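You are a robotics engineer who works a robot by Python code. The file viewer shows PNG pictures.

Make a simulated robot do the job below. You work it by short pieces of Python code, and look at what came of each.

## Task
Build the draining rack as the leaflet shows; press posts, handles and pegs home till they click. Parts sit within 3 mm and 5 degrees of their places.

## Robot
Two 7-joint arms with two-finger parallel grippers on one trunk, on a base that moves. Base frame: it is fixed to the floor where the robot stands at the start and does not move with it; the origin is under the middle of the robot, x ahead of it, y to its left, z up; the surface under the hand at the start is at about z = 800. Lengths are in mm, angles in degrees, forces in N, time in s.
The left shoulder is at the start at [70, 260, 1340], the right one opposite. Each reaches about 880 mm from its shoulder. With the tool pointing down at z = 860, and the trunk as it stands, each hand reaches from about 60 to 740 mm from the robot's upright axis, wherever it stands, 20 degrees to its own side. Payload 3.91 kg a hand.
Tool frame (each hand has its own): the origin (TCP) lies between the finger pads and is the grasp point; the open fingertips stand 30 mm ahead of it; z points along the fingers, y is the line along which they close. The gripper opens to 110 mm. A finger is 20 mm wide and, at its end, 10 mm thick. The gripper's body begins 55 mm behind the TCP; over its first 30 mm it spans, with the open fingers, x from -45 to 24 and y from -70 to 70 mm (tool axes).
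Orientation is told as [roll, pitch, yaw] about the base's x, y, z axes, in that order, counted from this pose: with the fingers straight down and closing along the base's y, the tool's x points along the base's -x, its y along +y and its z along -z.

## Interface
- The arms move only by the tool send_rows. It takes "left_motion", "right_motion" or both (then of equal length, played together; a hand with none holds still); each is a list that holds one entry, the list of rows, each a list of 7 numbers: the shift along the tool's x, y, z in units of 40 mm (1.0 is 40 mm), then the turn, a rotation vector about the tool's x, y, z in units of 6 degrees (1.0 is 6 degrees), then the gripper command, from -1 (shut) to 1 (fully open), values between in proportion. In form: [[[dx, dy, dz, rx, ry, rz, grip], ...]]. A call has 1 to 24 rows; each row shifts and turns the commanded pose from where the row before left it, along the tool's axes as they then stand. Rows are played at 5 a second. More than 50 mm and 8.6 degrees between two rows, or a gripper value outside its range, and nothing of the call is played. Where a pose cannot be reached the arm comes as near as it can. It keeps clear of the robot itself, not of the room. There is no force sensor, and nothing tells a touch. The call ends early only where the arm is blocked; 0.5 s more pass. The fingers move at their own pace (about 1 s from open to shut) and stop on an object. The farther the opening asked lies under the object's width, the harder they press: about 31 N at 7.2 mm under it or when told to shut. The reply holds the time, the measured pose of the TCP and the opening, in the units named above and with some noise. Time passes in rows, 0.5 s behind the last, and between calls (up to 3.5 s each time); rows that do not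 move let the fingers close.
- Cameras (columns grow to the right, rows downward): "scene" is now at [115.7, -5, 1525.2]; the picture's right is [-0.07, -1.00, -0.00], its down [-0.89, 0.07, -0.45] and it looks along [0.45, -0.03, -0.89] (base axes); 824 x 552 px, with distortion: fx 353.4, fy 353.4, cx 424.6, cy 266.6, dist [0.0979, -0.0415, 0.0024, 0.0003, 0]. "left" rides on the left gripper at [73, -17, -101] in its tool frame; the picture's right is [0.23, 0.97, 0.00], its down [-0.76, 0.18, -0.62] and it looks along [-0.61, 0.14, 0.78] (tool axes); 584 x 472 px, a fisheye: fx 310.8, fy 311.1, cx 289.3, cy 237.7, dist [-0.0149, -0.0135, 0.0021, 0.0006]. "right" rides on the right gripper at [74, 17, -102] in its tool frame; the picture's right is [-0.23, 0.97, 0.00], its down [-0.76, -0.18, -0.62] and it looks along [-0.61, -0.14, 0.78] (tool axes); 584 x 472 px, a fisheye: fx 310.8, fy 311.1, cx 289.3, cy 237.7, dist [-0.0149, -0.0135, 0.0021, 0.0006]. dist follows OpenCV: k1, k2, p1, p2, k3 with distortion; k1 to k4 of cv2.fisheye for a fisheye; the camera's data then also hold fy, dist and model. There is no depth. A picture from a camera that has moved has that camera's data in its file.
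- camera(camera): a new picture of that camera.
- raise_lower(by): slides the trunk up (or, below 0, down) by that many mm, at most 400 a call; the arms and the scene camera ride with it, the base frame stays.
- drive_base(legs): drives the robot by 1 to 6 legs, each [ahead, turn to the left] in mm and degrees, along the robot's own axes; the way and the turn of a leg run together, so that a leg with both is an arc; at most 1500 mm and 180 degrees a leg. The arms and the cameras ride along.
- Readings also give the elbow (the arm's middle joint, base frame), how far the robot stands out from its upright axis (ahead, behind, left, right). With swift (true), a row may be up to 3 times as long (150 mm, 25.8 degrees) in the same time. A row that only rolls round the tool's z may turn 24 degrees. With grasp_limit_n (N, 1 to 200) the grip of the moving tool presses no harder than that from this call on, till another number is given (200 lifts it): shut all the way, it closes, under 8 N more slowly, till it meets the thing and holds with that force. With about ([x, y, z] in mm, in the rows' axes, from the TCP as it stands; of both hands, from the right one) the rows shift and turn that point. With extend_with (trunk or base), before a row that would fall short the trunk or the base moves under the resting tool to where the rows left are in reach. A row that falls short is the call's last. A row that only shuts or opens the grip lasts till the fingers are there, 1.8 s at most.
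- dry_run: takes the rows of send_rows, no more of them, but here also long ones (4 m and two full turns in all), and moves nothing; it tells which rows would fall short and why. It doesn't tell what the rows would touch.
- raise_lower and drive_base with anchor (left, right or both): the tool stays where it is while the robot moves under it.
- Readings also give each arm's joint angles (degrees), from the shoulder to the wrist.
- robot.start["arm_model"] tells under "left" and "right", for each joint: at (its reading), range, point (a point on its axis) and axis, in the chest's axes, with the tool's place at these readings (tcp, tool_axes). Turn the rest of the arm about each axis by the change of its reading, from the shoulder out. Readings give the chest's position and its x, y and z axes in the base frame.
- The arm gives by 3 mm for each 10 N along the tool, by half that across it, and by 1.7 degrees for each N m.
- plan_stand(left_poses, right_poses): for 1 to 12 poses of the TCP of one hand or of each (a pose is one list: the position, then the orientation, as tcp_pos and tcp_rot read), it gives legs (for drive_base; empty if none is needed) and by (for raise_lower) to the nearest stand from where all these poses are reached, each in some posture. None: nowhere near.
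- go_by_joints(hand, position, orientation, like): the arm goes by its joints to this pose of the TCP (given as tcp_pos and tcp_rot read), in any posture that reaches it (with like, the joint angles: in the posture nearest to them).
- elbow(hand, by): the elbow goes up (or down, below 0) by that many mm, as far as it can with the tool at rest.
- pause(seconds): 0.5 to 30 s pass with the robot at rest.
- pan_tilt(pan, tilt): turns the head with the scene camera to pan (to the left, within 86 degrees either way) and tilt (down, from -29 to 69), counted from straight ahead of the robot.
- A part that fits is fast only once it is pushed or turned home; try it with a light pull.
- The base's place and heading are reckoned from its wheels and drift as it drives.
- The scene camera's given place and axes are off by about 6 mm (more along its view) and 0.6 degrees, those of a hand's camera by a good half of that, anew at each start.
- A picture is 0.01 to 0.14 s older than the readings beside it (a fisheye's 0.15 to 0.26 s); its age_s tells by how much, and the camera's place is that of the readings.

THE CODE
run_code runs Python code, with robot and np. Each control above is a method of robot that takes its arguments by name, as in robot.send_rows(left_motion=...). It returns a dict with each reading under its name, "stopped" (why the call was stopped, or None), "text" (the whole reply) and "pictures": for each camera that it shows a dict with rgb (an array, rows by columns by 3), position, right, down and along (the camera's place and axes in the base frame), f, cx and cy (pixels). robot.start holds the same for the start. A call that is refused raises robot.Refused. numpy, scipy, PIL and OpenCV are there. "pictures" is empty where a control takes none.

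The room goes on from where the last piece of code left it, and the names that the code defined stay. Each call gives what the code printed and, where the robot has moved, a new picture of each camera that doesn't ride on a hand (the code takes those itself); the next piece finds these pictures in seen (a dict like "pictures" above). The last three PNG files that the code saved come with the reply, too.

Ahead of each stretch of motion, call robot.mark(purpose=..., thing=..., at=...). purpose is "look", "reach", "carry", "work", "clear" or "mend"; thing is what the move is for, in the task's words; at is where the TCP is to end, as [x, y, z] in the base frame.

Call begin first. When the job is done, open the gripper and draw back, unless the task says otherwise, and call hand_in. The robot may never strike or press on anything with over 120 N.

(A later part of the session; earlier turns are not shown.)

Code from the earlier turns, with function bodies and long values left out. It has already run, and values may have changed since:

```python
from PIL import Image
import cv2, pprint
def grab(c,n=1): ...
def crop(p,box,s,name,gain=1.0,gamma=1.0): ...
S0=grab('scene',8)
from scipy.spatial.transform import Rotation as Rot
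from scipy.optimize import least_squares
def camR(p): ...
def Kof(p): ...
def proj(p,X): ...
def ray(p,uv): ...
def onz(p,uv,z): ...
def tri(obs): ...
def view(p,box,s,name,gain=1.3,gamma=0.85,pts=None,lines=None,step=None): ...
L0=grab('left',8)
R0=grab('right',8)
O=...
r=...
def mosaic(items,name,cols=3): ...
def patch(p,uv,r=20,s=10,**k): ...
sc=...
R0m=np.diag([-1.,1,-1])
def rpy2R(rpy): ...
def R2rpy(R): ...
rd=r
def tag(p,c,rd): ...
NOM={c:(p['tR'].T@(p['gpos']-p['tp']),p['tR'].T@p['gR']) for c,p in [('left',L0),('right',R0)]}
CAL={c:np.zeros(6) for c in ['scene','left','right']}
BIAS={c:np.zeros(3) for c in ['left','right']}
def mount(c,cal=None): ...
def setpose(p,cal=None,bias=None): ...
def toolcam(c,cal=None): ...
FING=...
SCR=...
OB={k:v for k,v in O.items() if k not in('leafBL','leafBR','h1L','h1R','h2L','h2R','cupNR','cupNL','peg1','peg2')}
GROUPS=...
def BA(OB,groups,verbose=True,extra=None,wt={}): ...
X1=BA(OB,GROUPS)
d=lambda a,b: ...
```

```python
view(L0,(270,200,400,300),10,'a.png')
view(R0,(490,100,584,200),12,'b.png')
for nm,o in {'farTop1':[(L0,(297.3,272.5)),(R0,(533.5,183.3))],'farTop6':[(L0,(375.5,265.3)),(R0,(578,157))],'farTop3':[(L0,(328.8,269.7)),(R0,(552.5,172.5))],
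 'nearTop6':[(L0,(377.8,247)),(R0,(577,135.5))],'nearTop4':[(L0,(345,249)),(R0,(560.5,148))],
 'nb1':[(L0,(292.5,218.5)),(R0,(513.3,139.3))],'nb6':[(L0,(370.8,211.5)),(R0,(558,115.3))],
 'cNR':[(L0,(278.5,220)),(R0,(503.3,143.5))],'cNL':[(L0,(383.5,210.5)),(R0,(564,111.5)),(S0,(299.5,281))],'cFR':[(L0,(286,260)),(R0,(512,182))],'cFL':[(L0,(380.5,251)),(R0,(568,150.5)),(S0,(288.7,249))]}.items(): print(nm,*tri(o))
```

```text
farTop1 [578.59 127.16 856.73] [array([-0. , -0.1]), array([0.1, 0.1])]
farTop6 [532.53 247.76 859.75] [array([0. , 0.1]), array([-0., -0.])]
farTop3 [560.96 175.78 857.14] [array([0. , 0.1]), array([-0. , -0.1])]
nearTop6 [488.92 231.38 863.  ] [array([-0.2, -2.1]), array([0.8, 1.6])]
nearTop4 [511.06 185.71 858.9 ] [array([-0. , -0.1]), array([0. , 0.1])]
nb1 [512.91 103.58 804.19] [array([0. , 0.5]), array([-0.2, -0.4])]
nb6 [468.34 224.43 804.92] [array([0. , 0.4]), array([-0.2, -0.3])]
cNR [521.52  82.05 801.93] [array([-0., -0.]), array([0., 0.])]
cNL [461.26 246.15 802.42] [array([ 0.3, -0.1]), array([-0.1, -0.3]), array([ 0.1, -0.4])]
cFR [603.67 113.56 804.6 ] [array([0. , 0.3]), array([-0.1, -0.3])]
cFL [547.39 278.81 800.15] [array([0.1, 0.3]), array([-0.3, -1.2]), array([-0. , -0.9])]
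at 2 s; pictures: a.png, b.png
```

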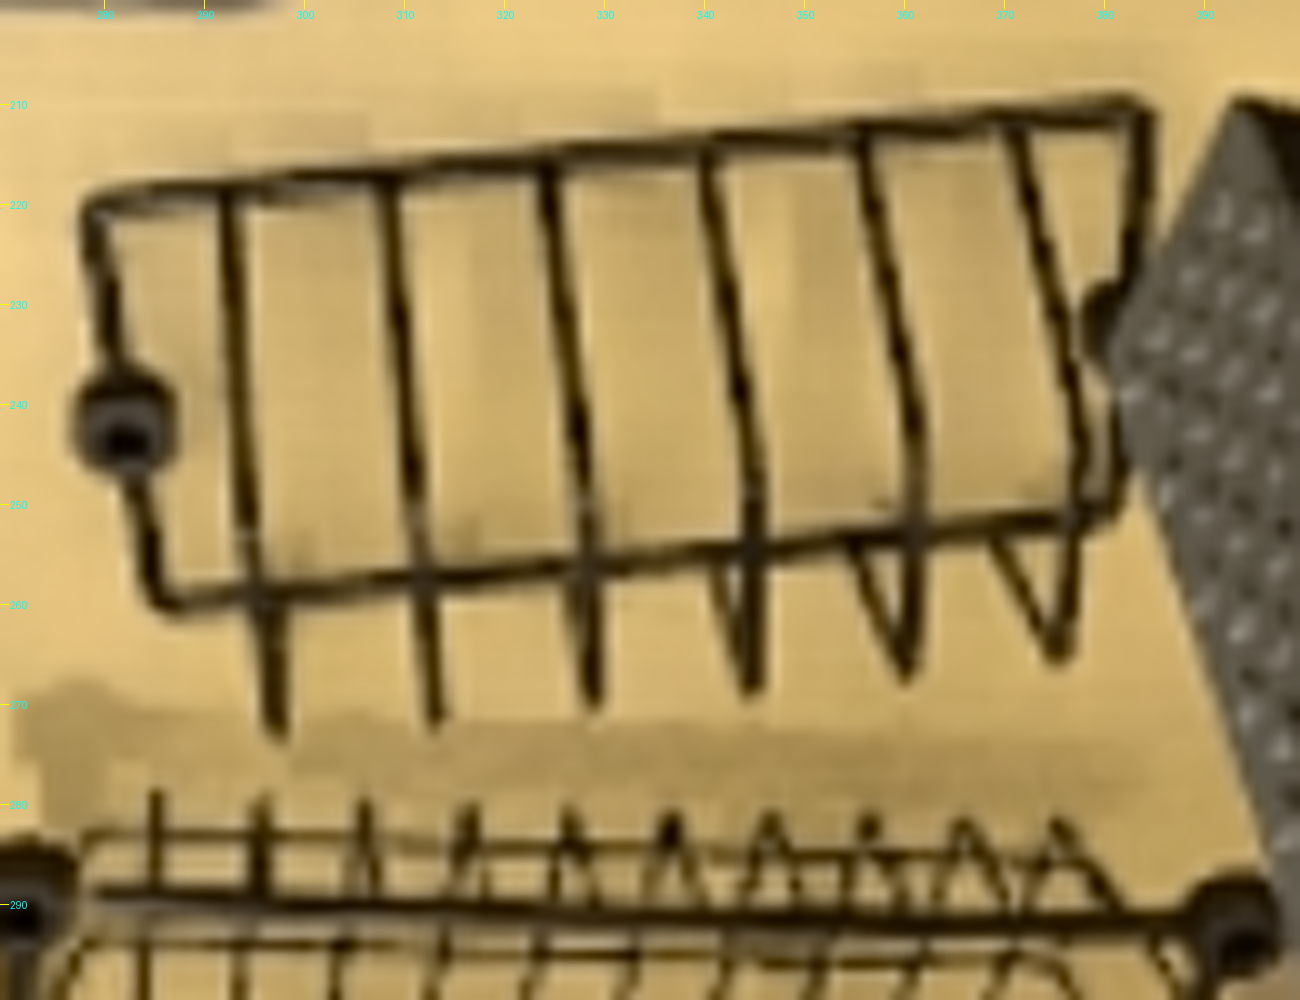

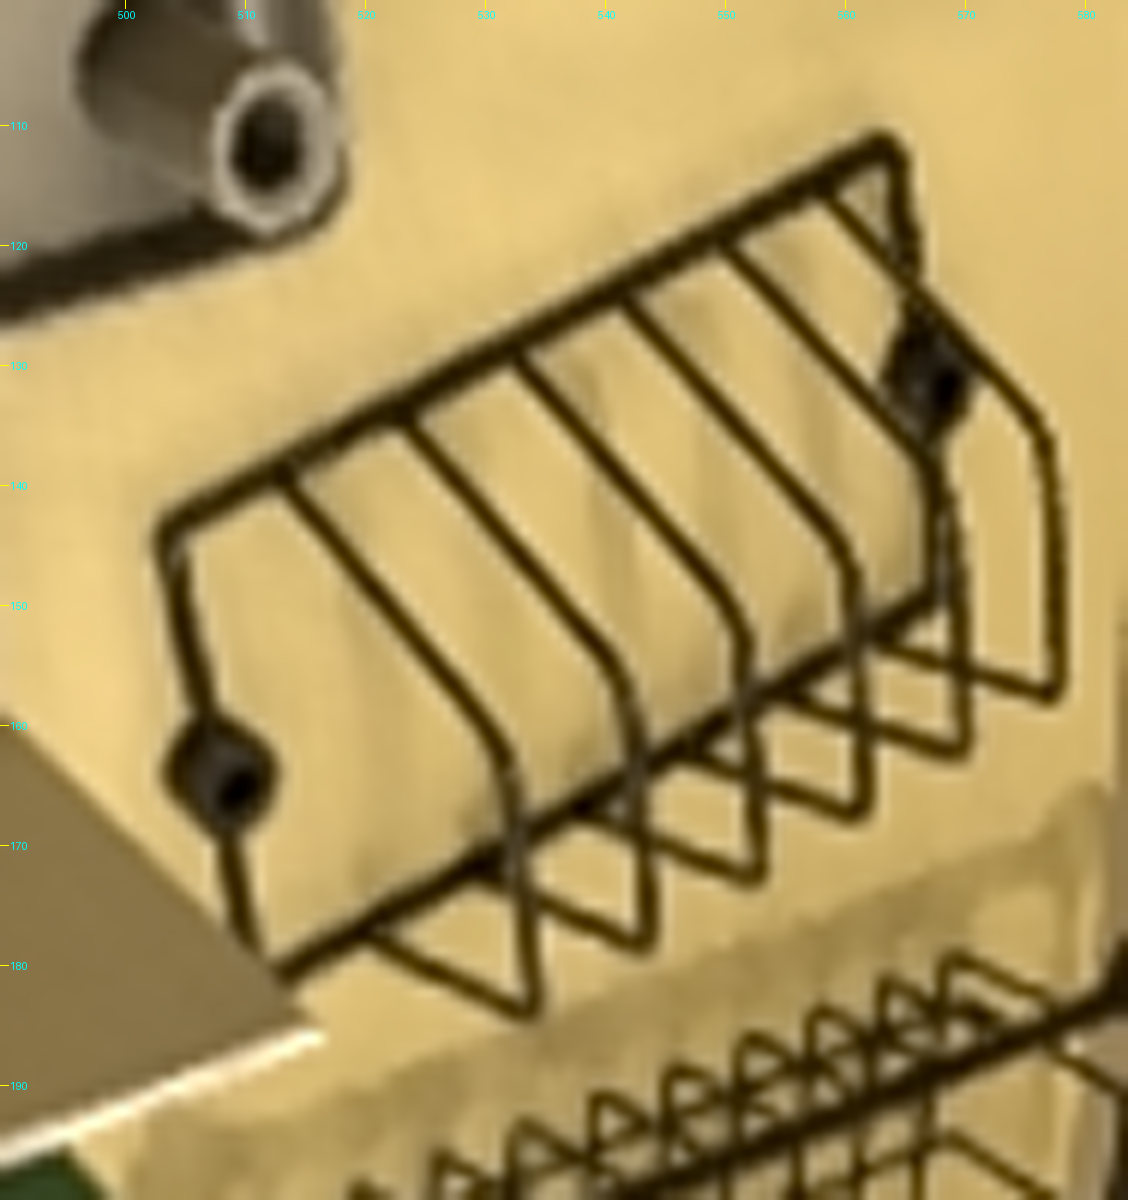

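```python
print('leaf TR',*tri([(S0,(602.5,31.5)),(L0,(24,375.5))]))
from scipy.interpolate import CubicSpline, PchipInterpolator
from scipy.spatial.transform import Slerp, RotationSpline
AM=robot.start['arm_model']
def fk(h,q,full=False):
    m=AM[h]; R=np.eye(3); t=np.zeros(3); pts=[]
    for a,p,q0,qi in zip(m['axis'],m['point'],m['at'],q):
        a=np.array(a);a=a/np.linalg.norm(a);p=np.array(p); pts.append(R@p+t)
        Ri=Rot.from_rotvec(a*np.radians(qi-q0)).as_matrix(); t=R@(p-Ri@p)+t; R=R@Ri
    P=R@np.array(m['tcp'])+t; RR=R@np.array(m['tool_axes']).T
    ch=np.array([0,0,rd['chest position'][2]+1.2])
    return (P+ch,RR,np.array(pts)+ch) if full else (P+ch,RR)
def ik(h,P,R,q0,w=0.02):
    rg=np.array(AM[h]['range']); q0=np.clip(q0,rg[:,0]+.01,rg[:,1]-.01)
    def f(q):
        p,r=fk(h,q); return np.r_[p-P,np.degrees(Rot.from_matrix(r.T@R).as_rotvec())*3,w*(q-q0)]
    s=least_squares(f,q0,bounds=(rg[:,0],rg[:,1])); return s.x,np.linalg.norm(s.fun[:6])
CMD={h:[np.array(rd[h+'_tcp_pos'],float),rpy2R(rd[h+'_tcp_rot']),110.] for h in('left','right')}
def Rz(a): return Rot.from_euler('z',a,degrees=True).as_matrix()
def Ry(a): return Rot.from_euler('y',a,degrees=True).as_matrix()
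def Rx(a): return Rot.from_euler('x',a,degrees=True).as_matrix()
def ori(yaw,pitch=0,roll=0): return rpy2R([roll,pitch,yaw])
def path(h,wps,v=36,w=7.0,n=None,start=None,ease=True):
    """wps: list of (pos,R,gap); smooth path through them -> list of poses, one a row"""
    s0=start or CMD[h]; W=[s0]
    for p,R,g in wps: W.append([np.array(p,float) if p is not None else W[-1][0],R if R is not None else W[-1][1],g if g is not None else W[-1][2]])
    Ps=np.array([a[0] for a in W]); Rs=Rot.from_matrix(np.array([a[1] for a in W])); G=np.array([a[2] for a in W],float)
    seg=[max(np.linalg.norm(Ps[i+1]-Ps[i])/v,np.degrees((Rs[i].inv()*Rs[i+1]).magnitude())/w,1e-3) for i in range(len(W)-1)]
    s=np.r_[0,np.cumsum(seg)]
    fp=PchipInterpolator(s,Ps); fr=Slerp(s,Rs); ss=np.linspace(0,s[-1],400)
    pp=fp(ss); rr=fr(np.clip(ss,0,s[-1])); dl=np.maximum(np.linalg.norm(np.diff(pp,axis=0),axis=1)/v,np.degrees((rr[:-1].inv()*rr[1:]).magnitude())/w)+1e-9
    L=np.r_[0,np.cumsum(dl)]
    N=n or max(1,int(np.ceil(L[-1]+(2 if ease else 0))))
    if ease and N>2:
        k=np.arange(N); wt=np.minimum(1,np.minimum((k+1)/2.5,(N-k)/3.0))
    else: wt=np.ones(N)
    u=np.interp(np.cumsum(wt)/wt.sum()*L[-1],L,ss); u=np.clip(u,0,s[-1])
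    return [[fp(x),fr(x).as_matrix(),float(np.interp(x,s,G))] for x in u]
def torows(h,poses,start=None):
    p,R,_=start or CMD[h]; rows=[]
    for q,Q,g in poses:
        rows.append([*(R.T@(q-p)/40),*(np.degrees(Rot.from_matrix(R.T@Q).as_rotvec())/6),float(np.clip(g/55-1,-1,1))]); p,R=q,Q
    return [[float(x) for x in r] for r in rows]
def err(h,r=None):
    r=r or rd; dp=np.array(r[h+'_tcp_pos'])-CMD[h][0]; dr=np.degrees(Rot.from_matrix(rpy2R(r[h+'_tcp_rot'])@CMD[h][1].T).as_rotvec()); return dp,dr
def status(hs=('left','right')):
    for h in hs:
        dp,dr=err(h); print(h,rd[h+'_tcp_pos'],rd[h+'_tcp_rot'],'gap',rd[h+'_finger_gap'],'err',dp,dr,'q',rd[h+'_joint angles'],'elb',rd[h+'_elbow'])
    print(' t',rd['time_s'],'chest',rd['chest position'],'stopped',rd['stopped'])
def play(left=None,right=None,quiet=False,**kw):
    global rd
    D={h:list(x) for h,x in(('left',left),('right',right)) if x}
    N=max(len(x) for x in D.values())
    for h in D: D[h]+= [D[h][-1]]*(N-len(D[h]))
    nc=(N+23)//24; m=(N+nc-1)//nc
    for i in range(0,N,m):
        a={h+'_motion':[torows(h,D[h][i:i+m])] for h in D}
        rd=robot.send_rows(**a,**kw)
        for h in D: CMD[h]=list(D[h][i:i+m][-1])
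        if rd['stopped'] or 'short' in rd['text']:
            print(rd['text']); status(D); raise RuntimeError('stopped')
    if not quiet: status(D)
    return rd
def dry(h,poses,start=None):
    r=robot.dry_run(**{h+'_motion':[torows(h,poses,start)]}); print(r['text']); return r
def shot(c,n=5): return setpose(tag(grab(c,n),c,rd))
def hold(h,g,n=1): return [[CMD[h][0],CMD[h][1],g]]*n
rc=(X1['rk1']+X1['rk2'])/2; d=X1['rk2']-X1['rk1']; ryaw=np.degrees(np.arctan2(d[1],d[0]))-90; print(rc,ryaw)
pl=path('left',[((rc[0]-10,rc[1]-6,990),ori(ryaw),50),((rc[0],rc[1],930),None,39)]); print(len(pl)); dry('left',pl)
```

```text
leaf TR [ 861.07 -422.18 1064.73] [array([-0.7, -0.6]), array([-0.5, -0.6])]
[534.2  179.93 806.01] 20.139512657309993
12
every row is in reach
at 2 s; pictures: scene
```

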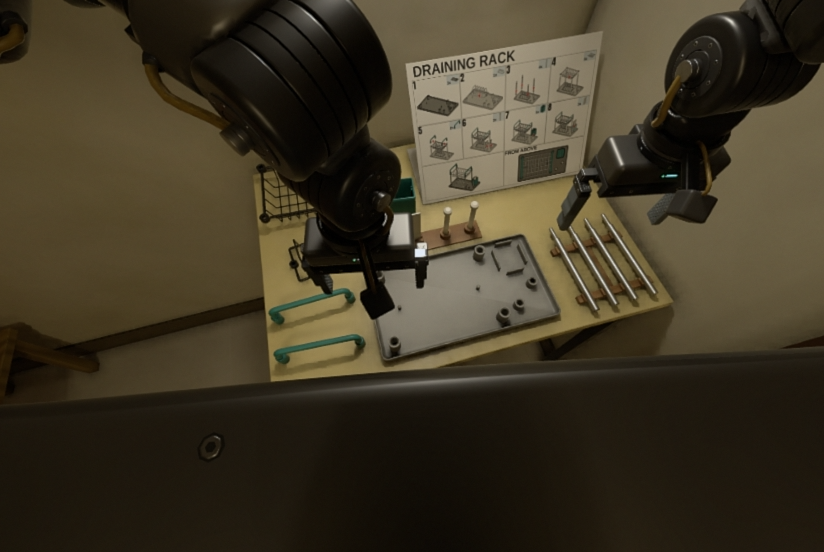

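```python
a=X1['p1thin']-X1['p1thick']; a/=np.linalg.norm(a); pyaw=np.degrees(np.arctan2(a[1],a[0])); print(pyaw)
qR=np.array(rd['right_joint angles'])
for al in (20,30):
  for i in (1,4):
    P=X1[f'p{i}thick']+a*115+[0,0,17]
    q,e=ik('right',P,ori(pyaw,al),qR); print('pick',al,i,q,round(e,2),fk('right',q,True)[2][3])
    for k in 'DACB':
        for yw in (15,45,75):
            q2,e=ik('right',X1[k]+[0,0,100],ori(yw,al-90),q); 
            if i==1: print('    ins',k,yw,q2,round(e,2),fk('right',q2,True)[2][[3,5]].ravel())
```

```text
12.615181287990726
pick 20 1 [  87.36   15.72 -147.    101.1   -54.8   -12.36 -172.  ] 125.09 [ 437.07 -346.23 1297.16]
    ins D 15 [  57.1    -8.95 -111.78   92.46  -84.   -103.35 -172.  ] 2.05 [ 373.67 -172.63 1129.89  277.67   23.65  999.93]
    ins D 45 [  74.97  -23.   -147.    101.35  -84.    -97.5  -141.81] 30.73 [ 393.07  -96.56 1226.33  289.34  -41.64 1000.82]
    ins D 75 [  77.09  -21.62 -147.    109.31  -84.   -104.52 -151.21] 100.53 [ 400.79 -104.8  1237.51  278.39  -63.53 1018.54]
    ins A 15 [  47.67   -2.14 -117.08  111.47  -80.55 -115.   -172.  ] 54.97 [ 339.12 -218.23 1075.75  170.03  -42.52  990.22]
    ins A 45 [  59.07   -8.11 -133.76  118.62  -80.92 -115.   -172.  ] 2.34 [ 377.41 -184.38 1130.78  177.49  -85.57 1001.08]
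    ins A 75 [  69.53  -18.41 -147.    124.33  -84.   -112.86 -163.19] 46.49 [ 392.06 -124.4  1192.03  200.72 -109.01 1025.34]
    ins C 15 [  77.33    5.76 -147.    111.77  -71.76 -102.8  -148.22] 0.03 [ 433.1  -281.14 1231.81  321.28 -200.75 1001.22]
    ins C 45 [  74.69    7.27 -147.    113.55  -84.   -115.   -147.54] 63.01 [ 427.06 -291.12 1215.36  307.38 -221.14 1002.26]
    ins C 75 [  76.74    6.33 -147.    120.44  -84.   -115.   -160.17] 138.56 [ 431.73 -284.88 1228.09  293.41 -218.16 1025.49]
    ins B 15 [  69.86   15.76 -147.    131.74  -54.47 -115.   -172.  ] 31.52 [ 407.09 -346.49 1188.71  201.81 -234.41 1024.14]
    ins B 45 [  70.89   14.61 -147.    134.94  -84.   -115.   -161.84] 47.81 [ 411.33 -339.09 1194.27  219.27 -263.32 1045.94]
    ins B 75 [  71.91   11.91 -147.    139.84  -84.   -115.   -172.  ] 106.42 [ 417.02 -321.56 1199.35  211.67 -255.95 1064.59]
pick 20 4 [  84.96   25.04 -147.     97.33  -62.33  -23.12 -172.  ] 173.14 [ 416.19 -404.8  1283.44]
pick 30 1 [  87.81   15.56 -147.     97.44  -53.66   -2.34 -172.  ] 137.87 [ 437.63 -345.17 1300.01]
    ins D 15 [  61.87   -8.86 -110.73   96.11  -84.    -89.34 -172.  ] 5.33 [ 390.43 -173.04 1156.27  293.5    24.54 1029.  ]
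    ins D 45 [  86.04  -23.   -145.77  108.36  -49.93  -79.59 -172.  ] 38.59 [ 408.71  -96.04 1290.94  294.32  -20.82 1035.41]
    ins D 75 [  79.35  -23.   -147.    112.29  -84.    -97.59 -154.1 ] 103.3 [ 400.82  -96.55 1251.37  276.2   -63.24 1032.3 ]
    ins A 15 [  44.09   -0.28 -112.51  112.35  -84.   -115.   -172.  ] 53.72 [ 324.51 -229.47 1060.19  164.7   -43.2   993.92]
    ins A 45 [  61.9    -7.78 -129.07  122.54  -84.   -102.   -172.  ] 5.75 [ 388.48 -184.88 1147.85  190.58  -78.45 1028.94]
    ins A 75 [  73.77  -22.22 -147.    127.41  -84.   -102.26 -161.74] 42.28 [ 392.73 -101.21 1219.    206.04 -101.35 1046.44]
    ins C 15 [  80.33    2.12 -147.    114.63  -84.    -90.99 -134.88] 4.77 [ 438.83 -257.07 1250.82  330.51 -193.24 1029.86]
    ins C 45 [  78.42    5.22 -147.    118.53  -84.   -104.12 -150.57] 67.72 [ 435.26 -277.55 1238.65  308.61 -211.58 1028.32]
    ins C 75 [  79.67    4.77 -147.    124.53  -84.   -105.77 -166.4 ] 136.26 [ 437.51 -274.57 1246.61  293.37 -212.96 1046.47]
    ins B 15 [  69.4    16.6  -147.    133.44  -55.3  -115.   -172.  ] 12.24 [ 404.63 -351.89 1186.46  194.72 -239.52 1029.39]
    ins B 45 [  70.23   15.47 -147.    135.86  -84.   -115.   -163.57] 28.32 [ 408.47 -344.61 1190.76  213.36 -267.3  1047.28]
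    ins B 75 [  73.04   11.28 -147.    141.1   -84.   -110.84 -172.  ] 96.8 [ 420.36 -317.41 1206.04  213.9  -254.69 1071.6 ]
pick 30 4 [  85.75   24.63 -147.     94.6   -61.41  -14.31 -172.  ] 186.09 [ 417.95 -402.32 1288.18]
at 2 s; pictures: none, as the robot has not moved
```

```python
import time
def fkfast(h,q):
    m=FM[h]; R=np.eye(3); t=np.zeros(3); pts=np.zeros((7,3)); ax=np.zeros((7,3))
    for i in range(7):
        a=m['a'][i]; p=m['p'][i]; pts[i]=R@p+t; ax[i]=R@a
        th=np.radians(q[i]-m['at'][i]); K=m['K'][i]; Ri=np.eye(3)+np.sin(th)*K+(1-np.cos(th))*m['K2'][i]
        t=R@(p-Ri@p)+t; R=R@Ri
    return R@m['tcp']+t,R@m['T'],pts,ax
FM={}
for h in AM:
    A=np.array(AM[h]['axis']); A/=np.linalg.norm(A,axis=1,keepdims=True)
    K=[np.array([[0,-a[2],a[1]],[a[2],0,-a[0]],[-a[1],a[0],0]]) for a in A]
    u,s,vt=np.linalg.svd(np.array(AM[h]['tool_axes']).T)
    FM[h]=dict(a=A,p=np.array(AM[h]['point']),at=AM[h]['at'],K=K,K2=[k@k for k in K],tcp=np.array(AM[h]['tcp']),T=u@vt,rg=np.array(AM[h]['range']))
def ikf(h,P,R,q,cz=1340,it=60,center=0.0):
    rg=FM[h]['rg']; q=np.clip(np.array(q,float),rg[:,0],rg[:,1]); P=np.array(P,float)-[0,0,cz]; mid=rg.mean(1); half=(rg[:,1]-rg[:,0])/2
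    for k in range(it):
        p,r,pts,ax=fkfast(h,q); e=np.r_[P-p,200*cv2.Rodrigues(R@r.T)[0].ravel()]
        if np.linalg.norm(e)<0.05 and (center==0 or k>it-10): break
        J=np.r_[np.cross(ax,p-pts).T,200*ax.T]; free=np.ones(7,bool)
        for _ in range(3):
            Jf=J*free; Ji=Jf.T@np.linalg.inv(Jf@Jf.T+25*np.eye(6)); dq=np.degrees(Ji@e)
            if center and k<it-10: dq+=((np.eye(7)-Ji@Jf)@(-center*((q-mid)/half)**7/half*100*free))
            bad=((q<=rg[:,0]+1e-6)&(dq<0))|((q>=rg[:,1]-1e-6)&(dq>0))
            if not bad.any(): break
            free&=~bad
        dq*=min(1,20/(np.abs(dq).max()+1e-9)); q=np.clip(q+dq,rg[:,0],rg[:,1])
    p,r,pts,ax=fkfast(h,q); e=np.r_[P-p,200*cv2.Rodrigues(R@r.T)[0].ravel()]
    return q,np.linalg.norm(e),pts+[0,0,cz]
def marg(h,q): rg=FM[h]['rg']; return np.min(np.minimum(q-rg[:,0],rg[:,1]-q))
rng=np.random.default_rng(0)
def sols(h,P,R,cz=1340,n=24):
    rg=FM[h]['rg']; out=[]
    for _ in range(n):
        q,e,pts=ikf(h,P,R,rng.uniform(rg[:,0],rg[:,1]),cz,it=70,center=15)
        if e<0.5 and not any(np.abs(q-o[0]).max()<25 for o in out): out.append((q,pts))
    return sorted(out,key=lambda o:-marg(h,o[0]))
t=time.time()
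for i in (1,4):
    P=X1[f'p{i}thick']+a*115+[0,0,17]
    for q,pts in sols('right',P,ori(pyaw,25)): print('pick',i,q.round(0),round(marg('right',q)),pts[3].round(0))
for k in 'DACB':
    for yw in (15,45,75):
        for q,pts in sols('right',X1[k]+[0,0,100],ori(yw,25-90),n=14): print('ins',k,yw,q.round(0),round(marg('right',q)),pts[3].round(0))
print(time.time()-t)
```

```text
pick 1 [  75.   26. -124.   65.  -69.   16.  119.] 15 [ 405. -402. 1233.]
pick 1 [  72.  -14.  114.   66.   67.   18. -156.] 9 [ 421. -193. 1211.]
pick 4 [  71.   25. -131.   34.  -71.   29.   91.] 13 [ 396. -401. 1207.]
pick 4 [  69.   10.  118.   34.   72.   29. -150.] 12 [ 408. -353. 1195.]
pick 4 [  28.   18.    3.   59.   10. -112.  -37.] 3 [ 268. -380. 1039.]
ins D 15 [  4.  -6. -65.  99.  58. -36. -14.] 17 [ 111. -193.  969.]
ins D 15 [  69.   -6. -128.  102.  -18.  -94.  140.] 17 [ 411. -196. 1187.]
ins D 45 [  6.   8. -49. 107.  -1. -40.  11.] 31 [ 132. -288.  967.]
ins D 75 [ 51.  24. -96. 100.  -5. -13.  53.] 44 [ 346. -385. 1112.]
ins D 75 [ 29.  19. -58.  98. -33. -17.  37.] 42 [ 259. -359. 1027.]
ins A 15 [-22.  -3. -65. 115.  56. -19. -29.] 20 [ -59. -209.  987.]
ins A 45 [-16.  12. -54. 123.  14. -37. -10.] 21 [ -17. -315.  975.]
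ins A 75 [  3.  22. -47. 120. -36. -30.  25.] 24 [ 107. -383.  983.]
ins A 75 [ 30.  32. -90. 121.  -0. -28.  34.] 23 [ 241. -434. 1049.]
ins C 15 [ -8.  11. -23. 117.   7. -41.   6.] 27 [  47. -324.  966.]
ins C 15 [  79.    4. -147.  113.  -79.  -97. -140.] 0 [ 436. -270. 1241.]
ins C 45 [  0.  21.  -8. 110. -45. -24.  29.] 34 [ 103. -390.  985.]
ins C 45 [ 44.  50. -95. 111.  16. -20.  54.] 33 [ 254. -530. 1148.]
ins C 45 [ 16.  44. -50. 111. -11. -20.  43.] 33 [ 169. -505. 1068.]
ins C 75 [ 37.  47. -65.  97. -28.  13.  41.] 47 [ 247. -519. 1127.]
ins C 75 [ 25.  40. -39.  95. -48.   8.  32.] 36 [ 218. -488. 1075.]
ins B 15 [-14.  36. -59. 132.  50. -31.   0.] 12 [   6. -460. 1024.]
ins B 15 [-28.  24. -33. 132.  25. -31.  -0.] 12 [ -75. -398. 1017.]
ins B 45 [-25.  24.   1. 128. -43. -20.  25.] 16 [ -51. -413. 1014.]
ins B 45 [ -7.  55. -50. 128.   7. -19.  29.] 16 [  59. -555. 1101.]
ins B 45 [169. 127. 136. 128.   3. -19.  29.] 1 [  45. -548. 1094.]
ins B 75 [ -5.  46. -20. 118. -48.   3.  30.] 26 [  76. -527. 1070.]
ins B 75 [ 25.  63. -74. 119. -11.   6.  37.] 25 [ 162. -584. 1165.]
10.571629524230957
at 2 s; pictures: none, as the robot has not moved
```

```python
robot.mark(purpose='reach',thing='plate rack',at=[float(rc[0]),float(rc[1]),868.0])
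play(left=pl)
L1=shot('left'); S1=shot('scene')
view(L1,(0,0,584,472),2.5,'a.png',pts=proj(L1,[X1[k] for k in X1]))
view(S1,(230,130,560,390),4,'b.png')
```

```text
left [535.6, 180.3, 928.6] [-0.1, -0.3, 20.0] gap 38.8 err [ 1.4   0.37 -1.4 ] [ 0.01 -0.32 -0.14] q [97.4, 13.0, -138.0, 91.0, -43.5, 6.2, -172.2] elb [443.7, 326.6, 1360.4]
 t 5.3 chest [0.2, -0.4, 1335.1] stopped None
at 5 s; pictures: scene, a.png, b.png
```

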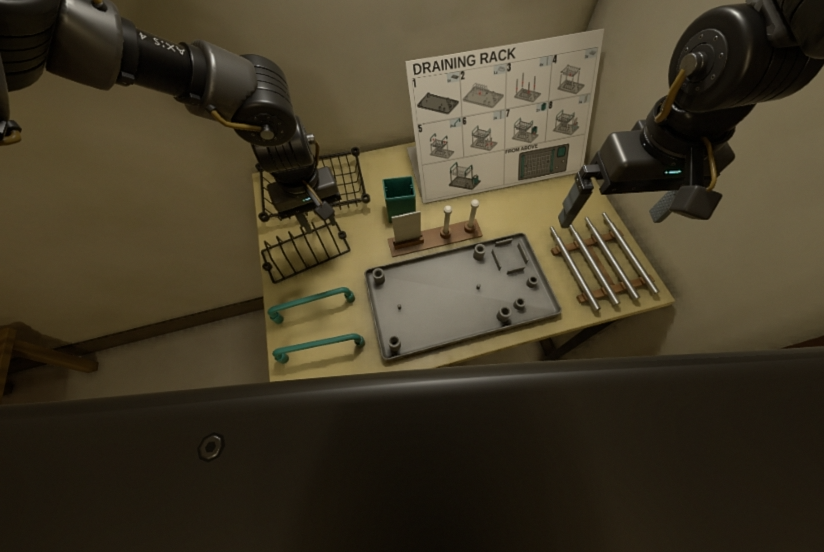

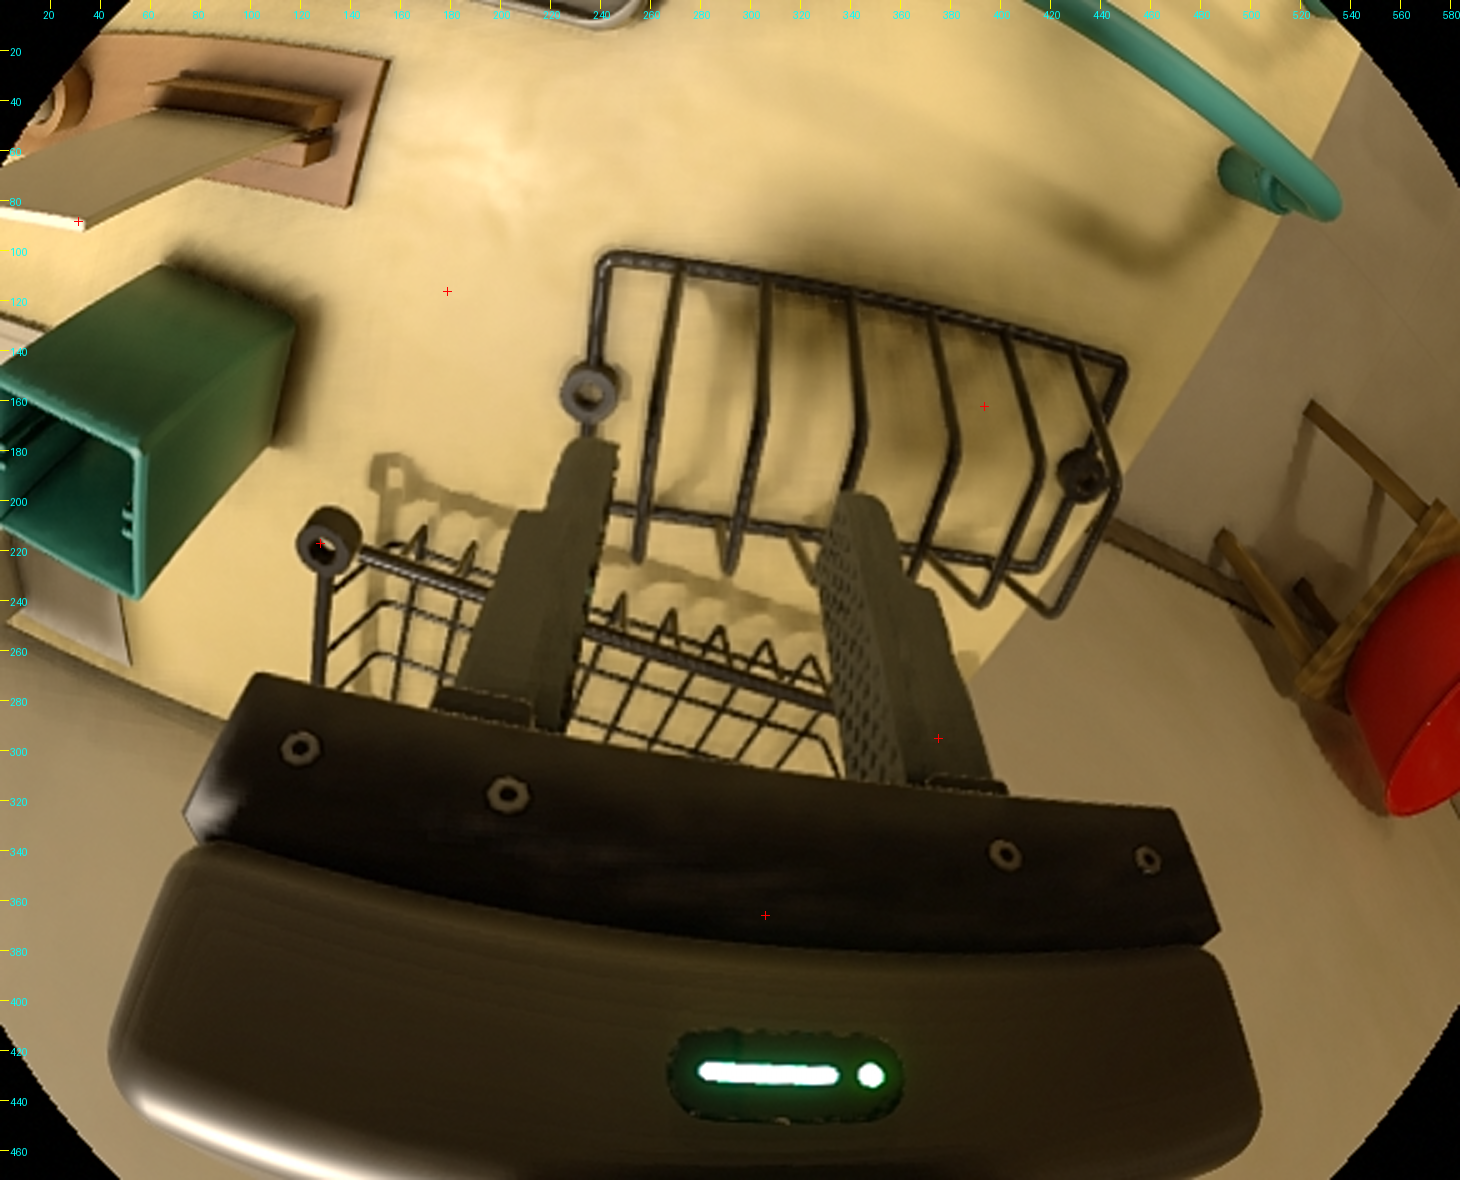

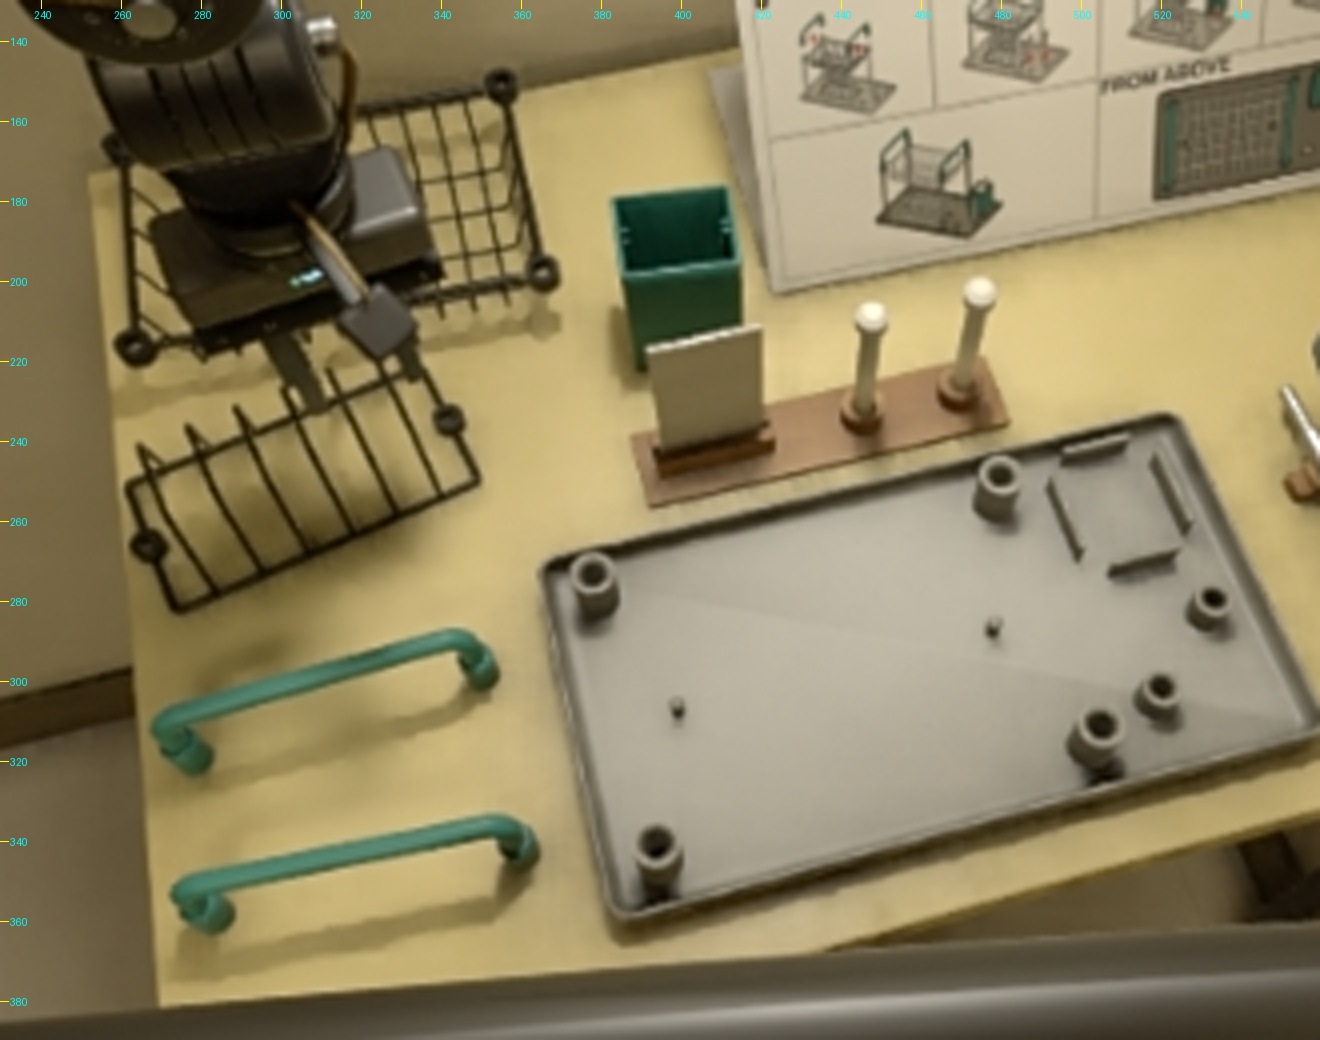

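```python
rd=robot.pause(seconds=0.5); status()
L1b=shot('left'); S1b=shot('scene')
print(np.abs(L1b['rgb']-L1['rgb']).mean(), np.abs(S1b['rgb']-S1['rgb']).mean())
mosaic([patch(L1b,(235,157),20,12),patch(L1b,(432,190),20,12),patch(L1b,(131,217),20,12),patch(S1b,(342,235),20,12),patch(S1b,(267,266),20,12),patch(S1b,(365,198),20,12)],'a.png',3)
d=np.abs(S1b['rgb']-S0['rgb']).sum(2); Image.fromarray(np.clip(d*2,0,255).astype(np.uint8)).resize((1648,1104)).save('b.png')
print(tri([(L1b,(235,158)),(S1b,(341.8,234.5))]),tri([(L1b,(432.5,190.5)),(S1b,(266.6,266))]))
```

```text
left [535.6, 180.3, 928.7] [-0.1, -0.3, 20.0] gap 38.8 err [ 1.4   0.37 -1.3 ] [ 0.01 -0.32 -0.14] q [97.4, 13.0, -138.0, 91.0, -43.6, 6.2, -172.3] elb [443.7, 326.6, 1360.4]
right [370.8, -267.4, 1146.1] [0.0, -0.1, 0.0] gap 110.0 err [ 0.2  0.  -0.2] [0. 0. 0.] q [109.1, 44.5, -96.1, 142.0, -83.8, 14.2, -172.4] elb [345.0, -504.0, 1425.5]
 t 5.9 chest [0.1, -0.5, 1335.1] stopped None
5.365936266542838 0.7047280263589888
(array([572.5 , 155.52, 804.18]), [array([ 2.8, -0.7]), array([ 0.7, -0.7])]) (array([503.83, 321.96, 793.99]), [array([0.2, 0.8]), array([0.3, 0.2])])
at 6 s; pictures: scene, a.png, b.png
```

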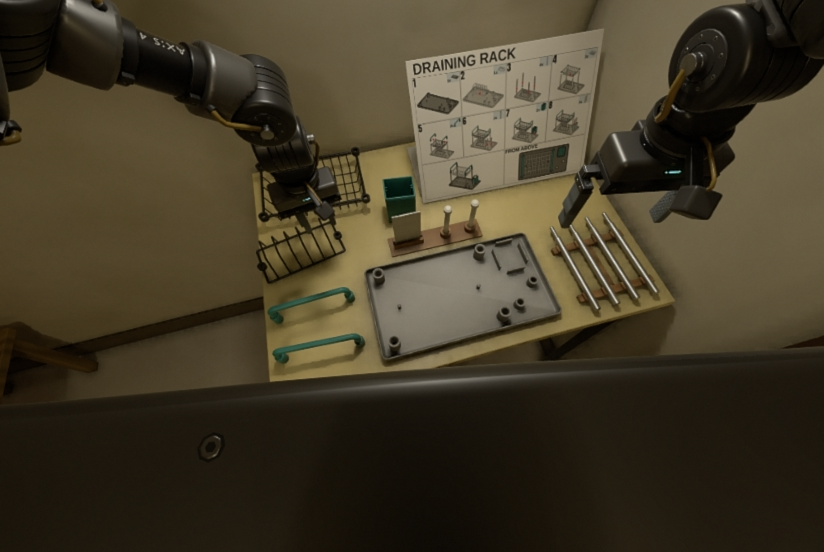

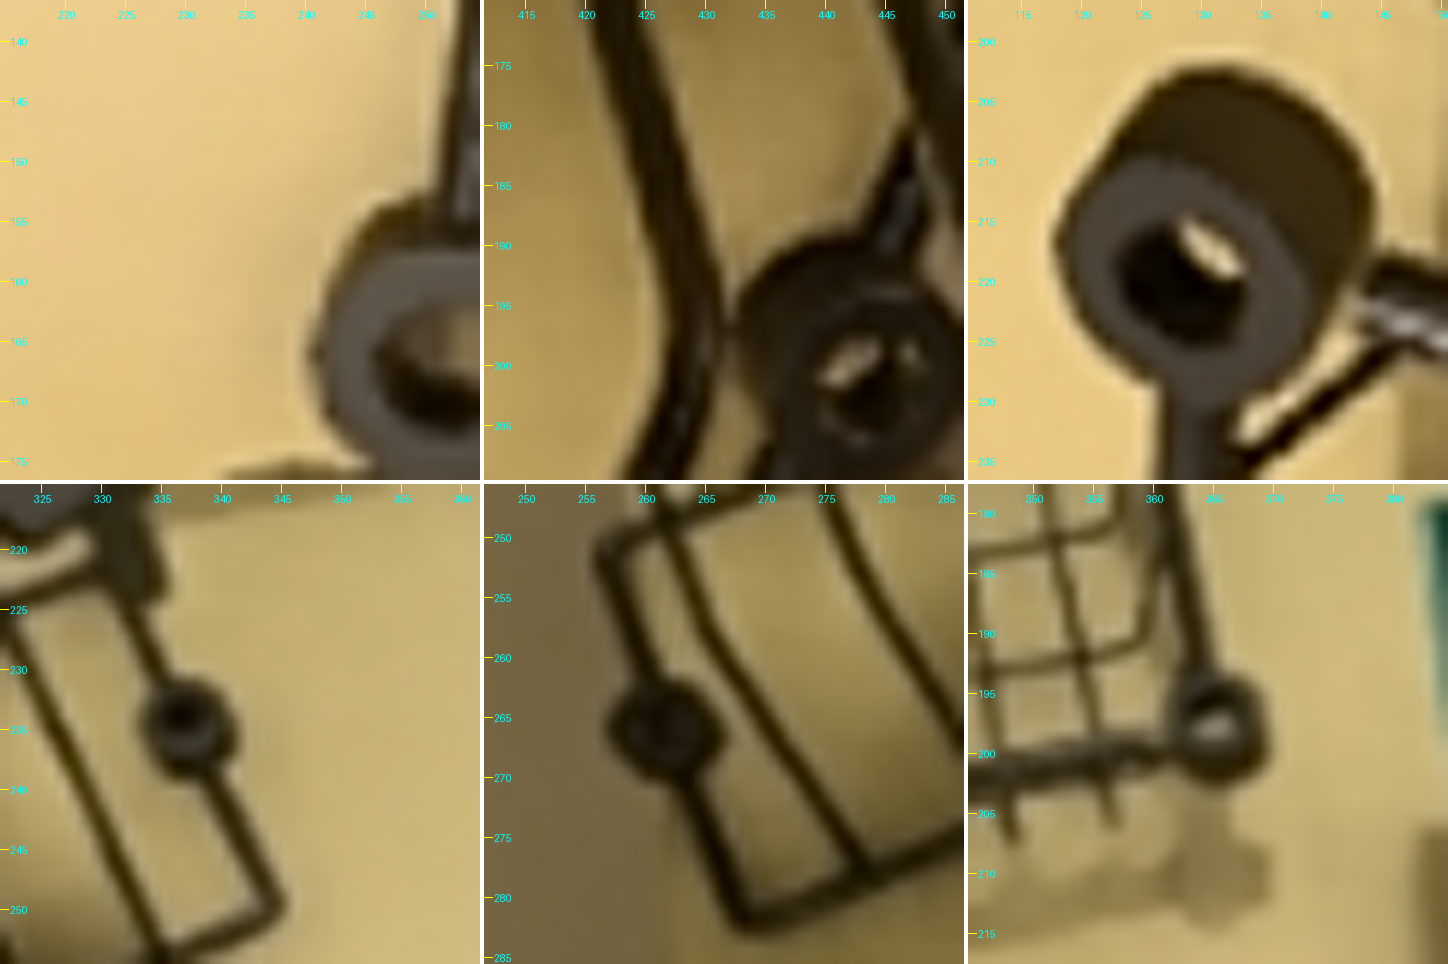

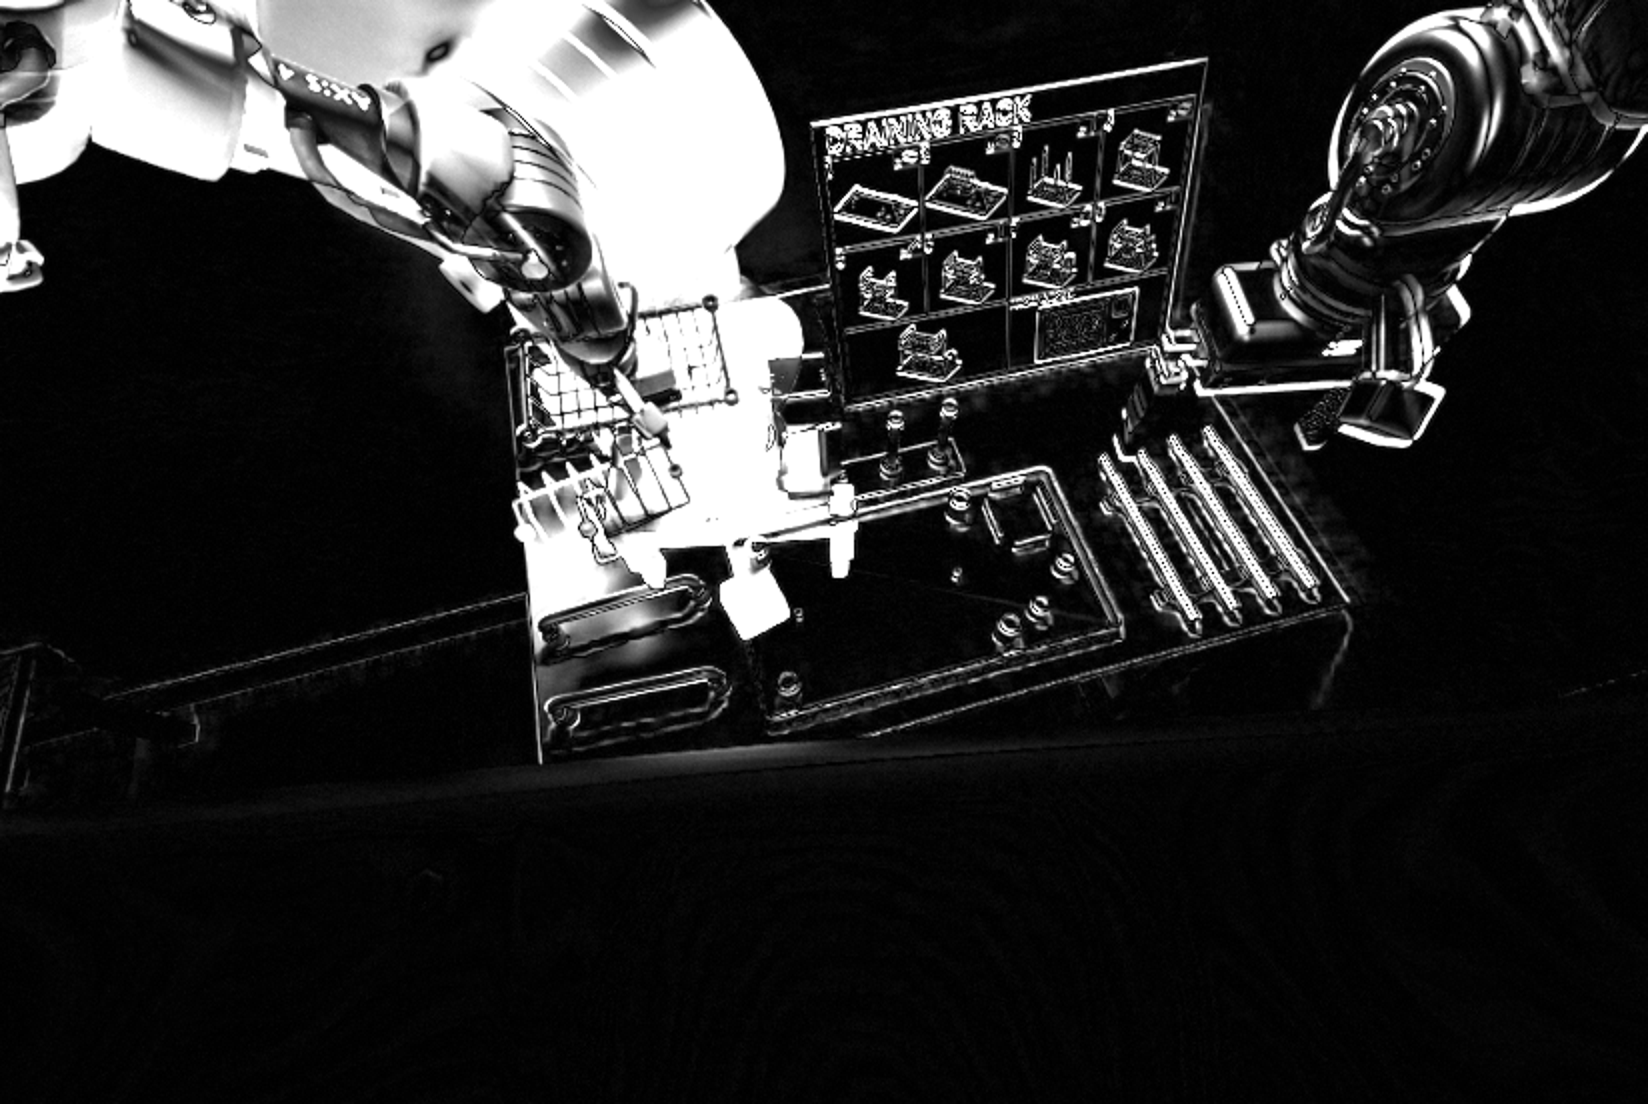

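```python
L1c=shot('left'); S1c=shot('scene')
print(np.abs(L1c['rgb']-L1b['rgb']).mean(), np.abs(S1c['rgb']-S1b['rgb']).mean())
view(L1c,(0,0,584,472),2.5,'a.png')
mosaic([patch(L1c,(252,167),20,12),patch(L1c,(444,200),20,12),patch(L1b,(252,167),20,12),patch(L1b,(444,200),20,12)],'b.png',2)
```

```text
2.491338228465289 0.38090057924112375
at 6 s; pictures: a.png, b.png
```

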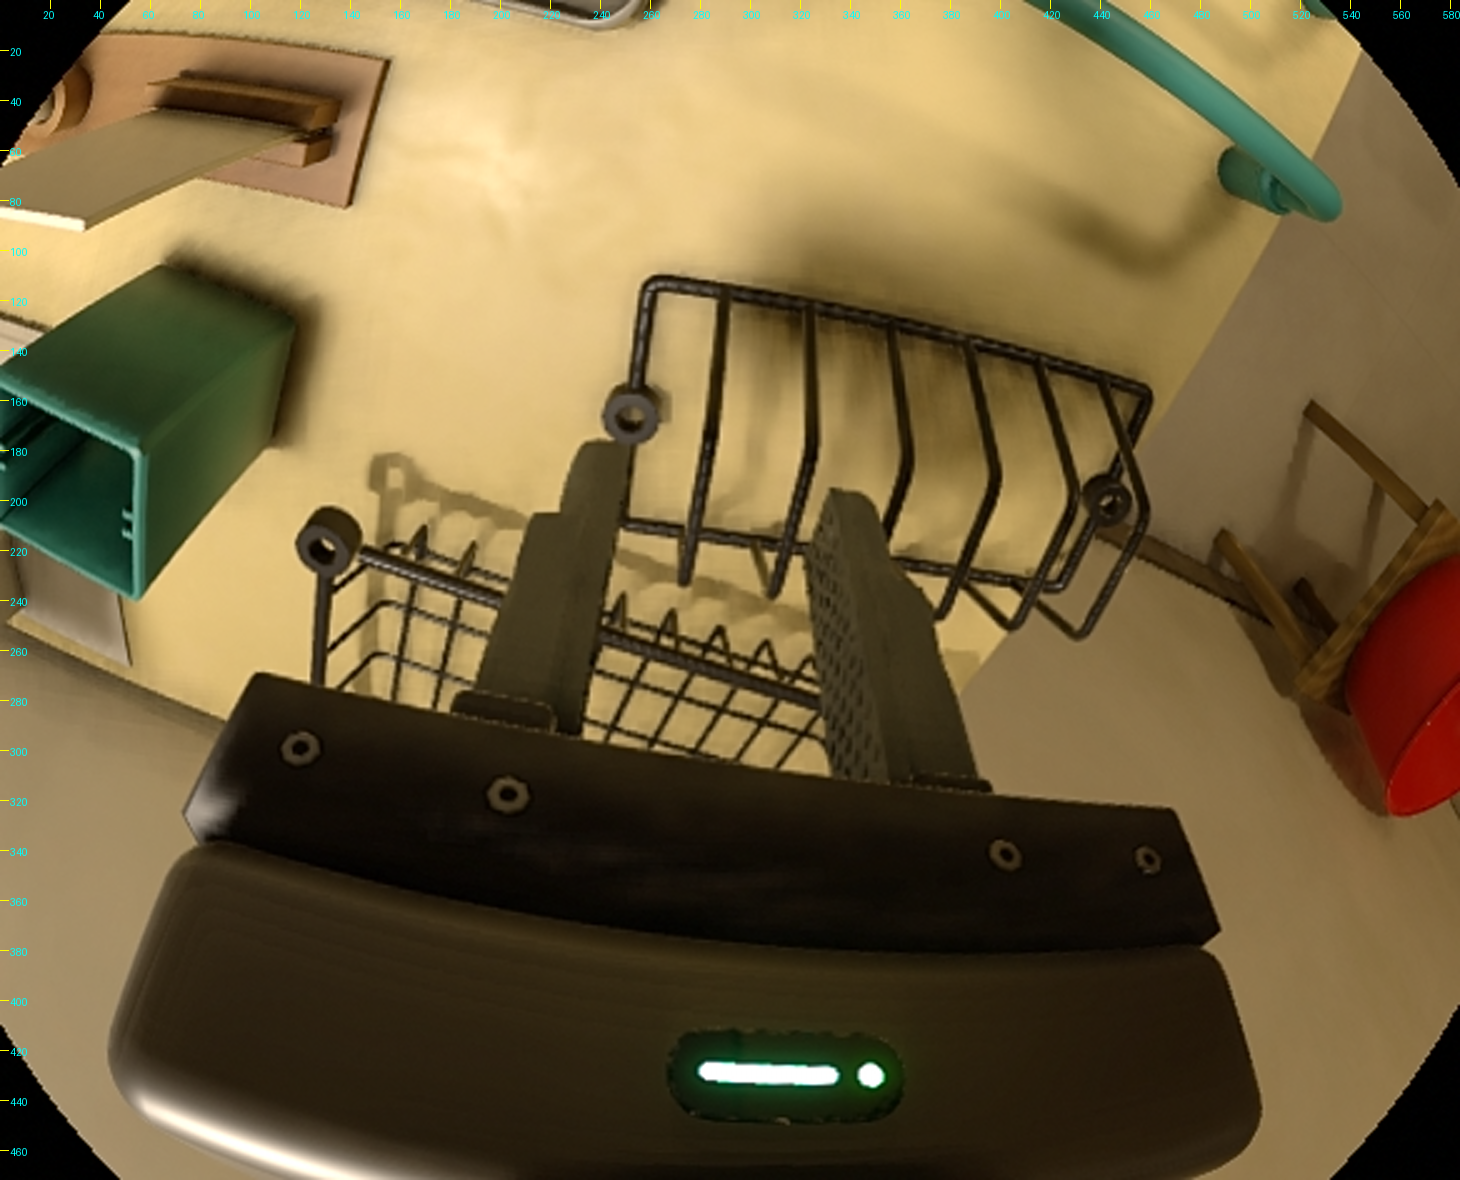

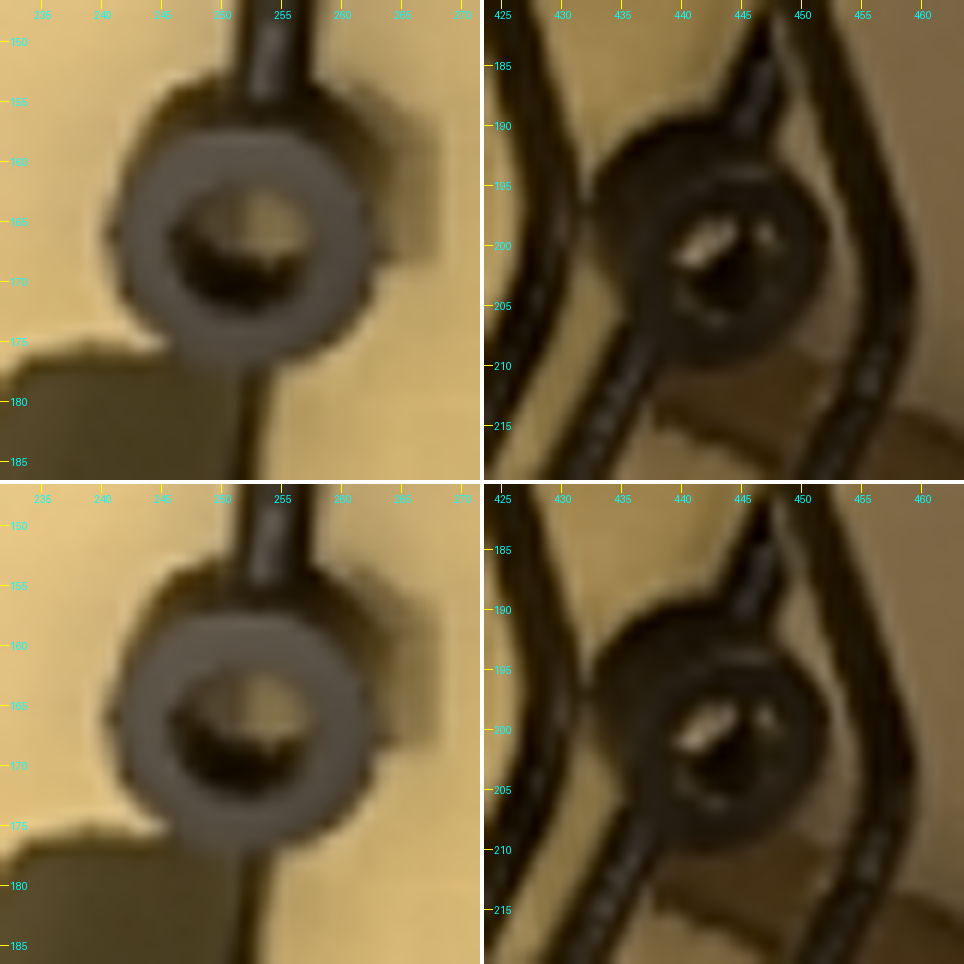

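```python
mosaic([patch(S1c,uv,10,16) for uv in [(393,340),(504,311),(479,249),(378,273),(520,302),(532,279),(399,306),(478,286),(365,197),(355,151),(263,216),(337,234)]],'a.png',4)
mosaic([patch(L1c,uv,16,12) for uv in [(34,89),(54,181),(54,237),(128,220)]]+[patch(S1c,uv,16,12) for uv in [(392,217),(419,212),(384,181),(386,198),(414,196),(411,177)]],'b.png',4)
```

```text
at 6 s; pictures: a.png, b.png
```

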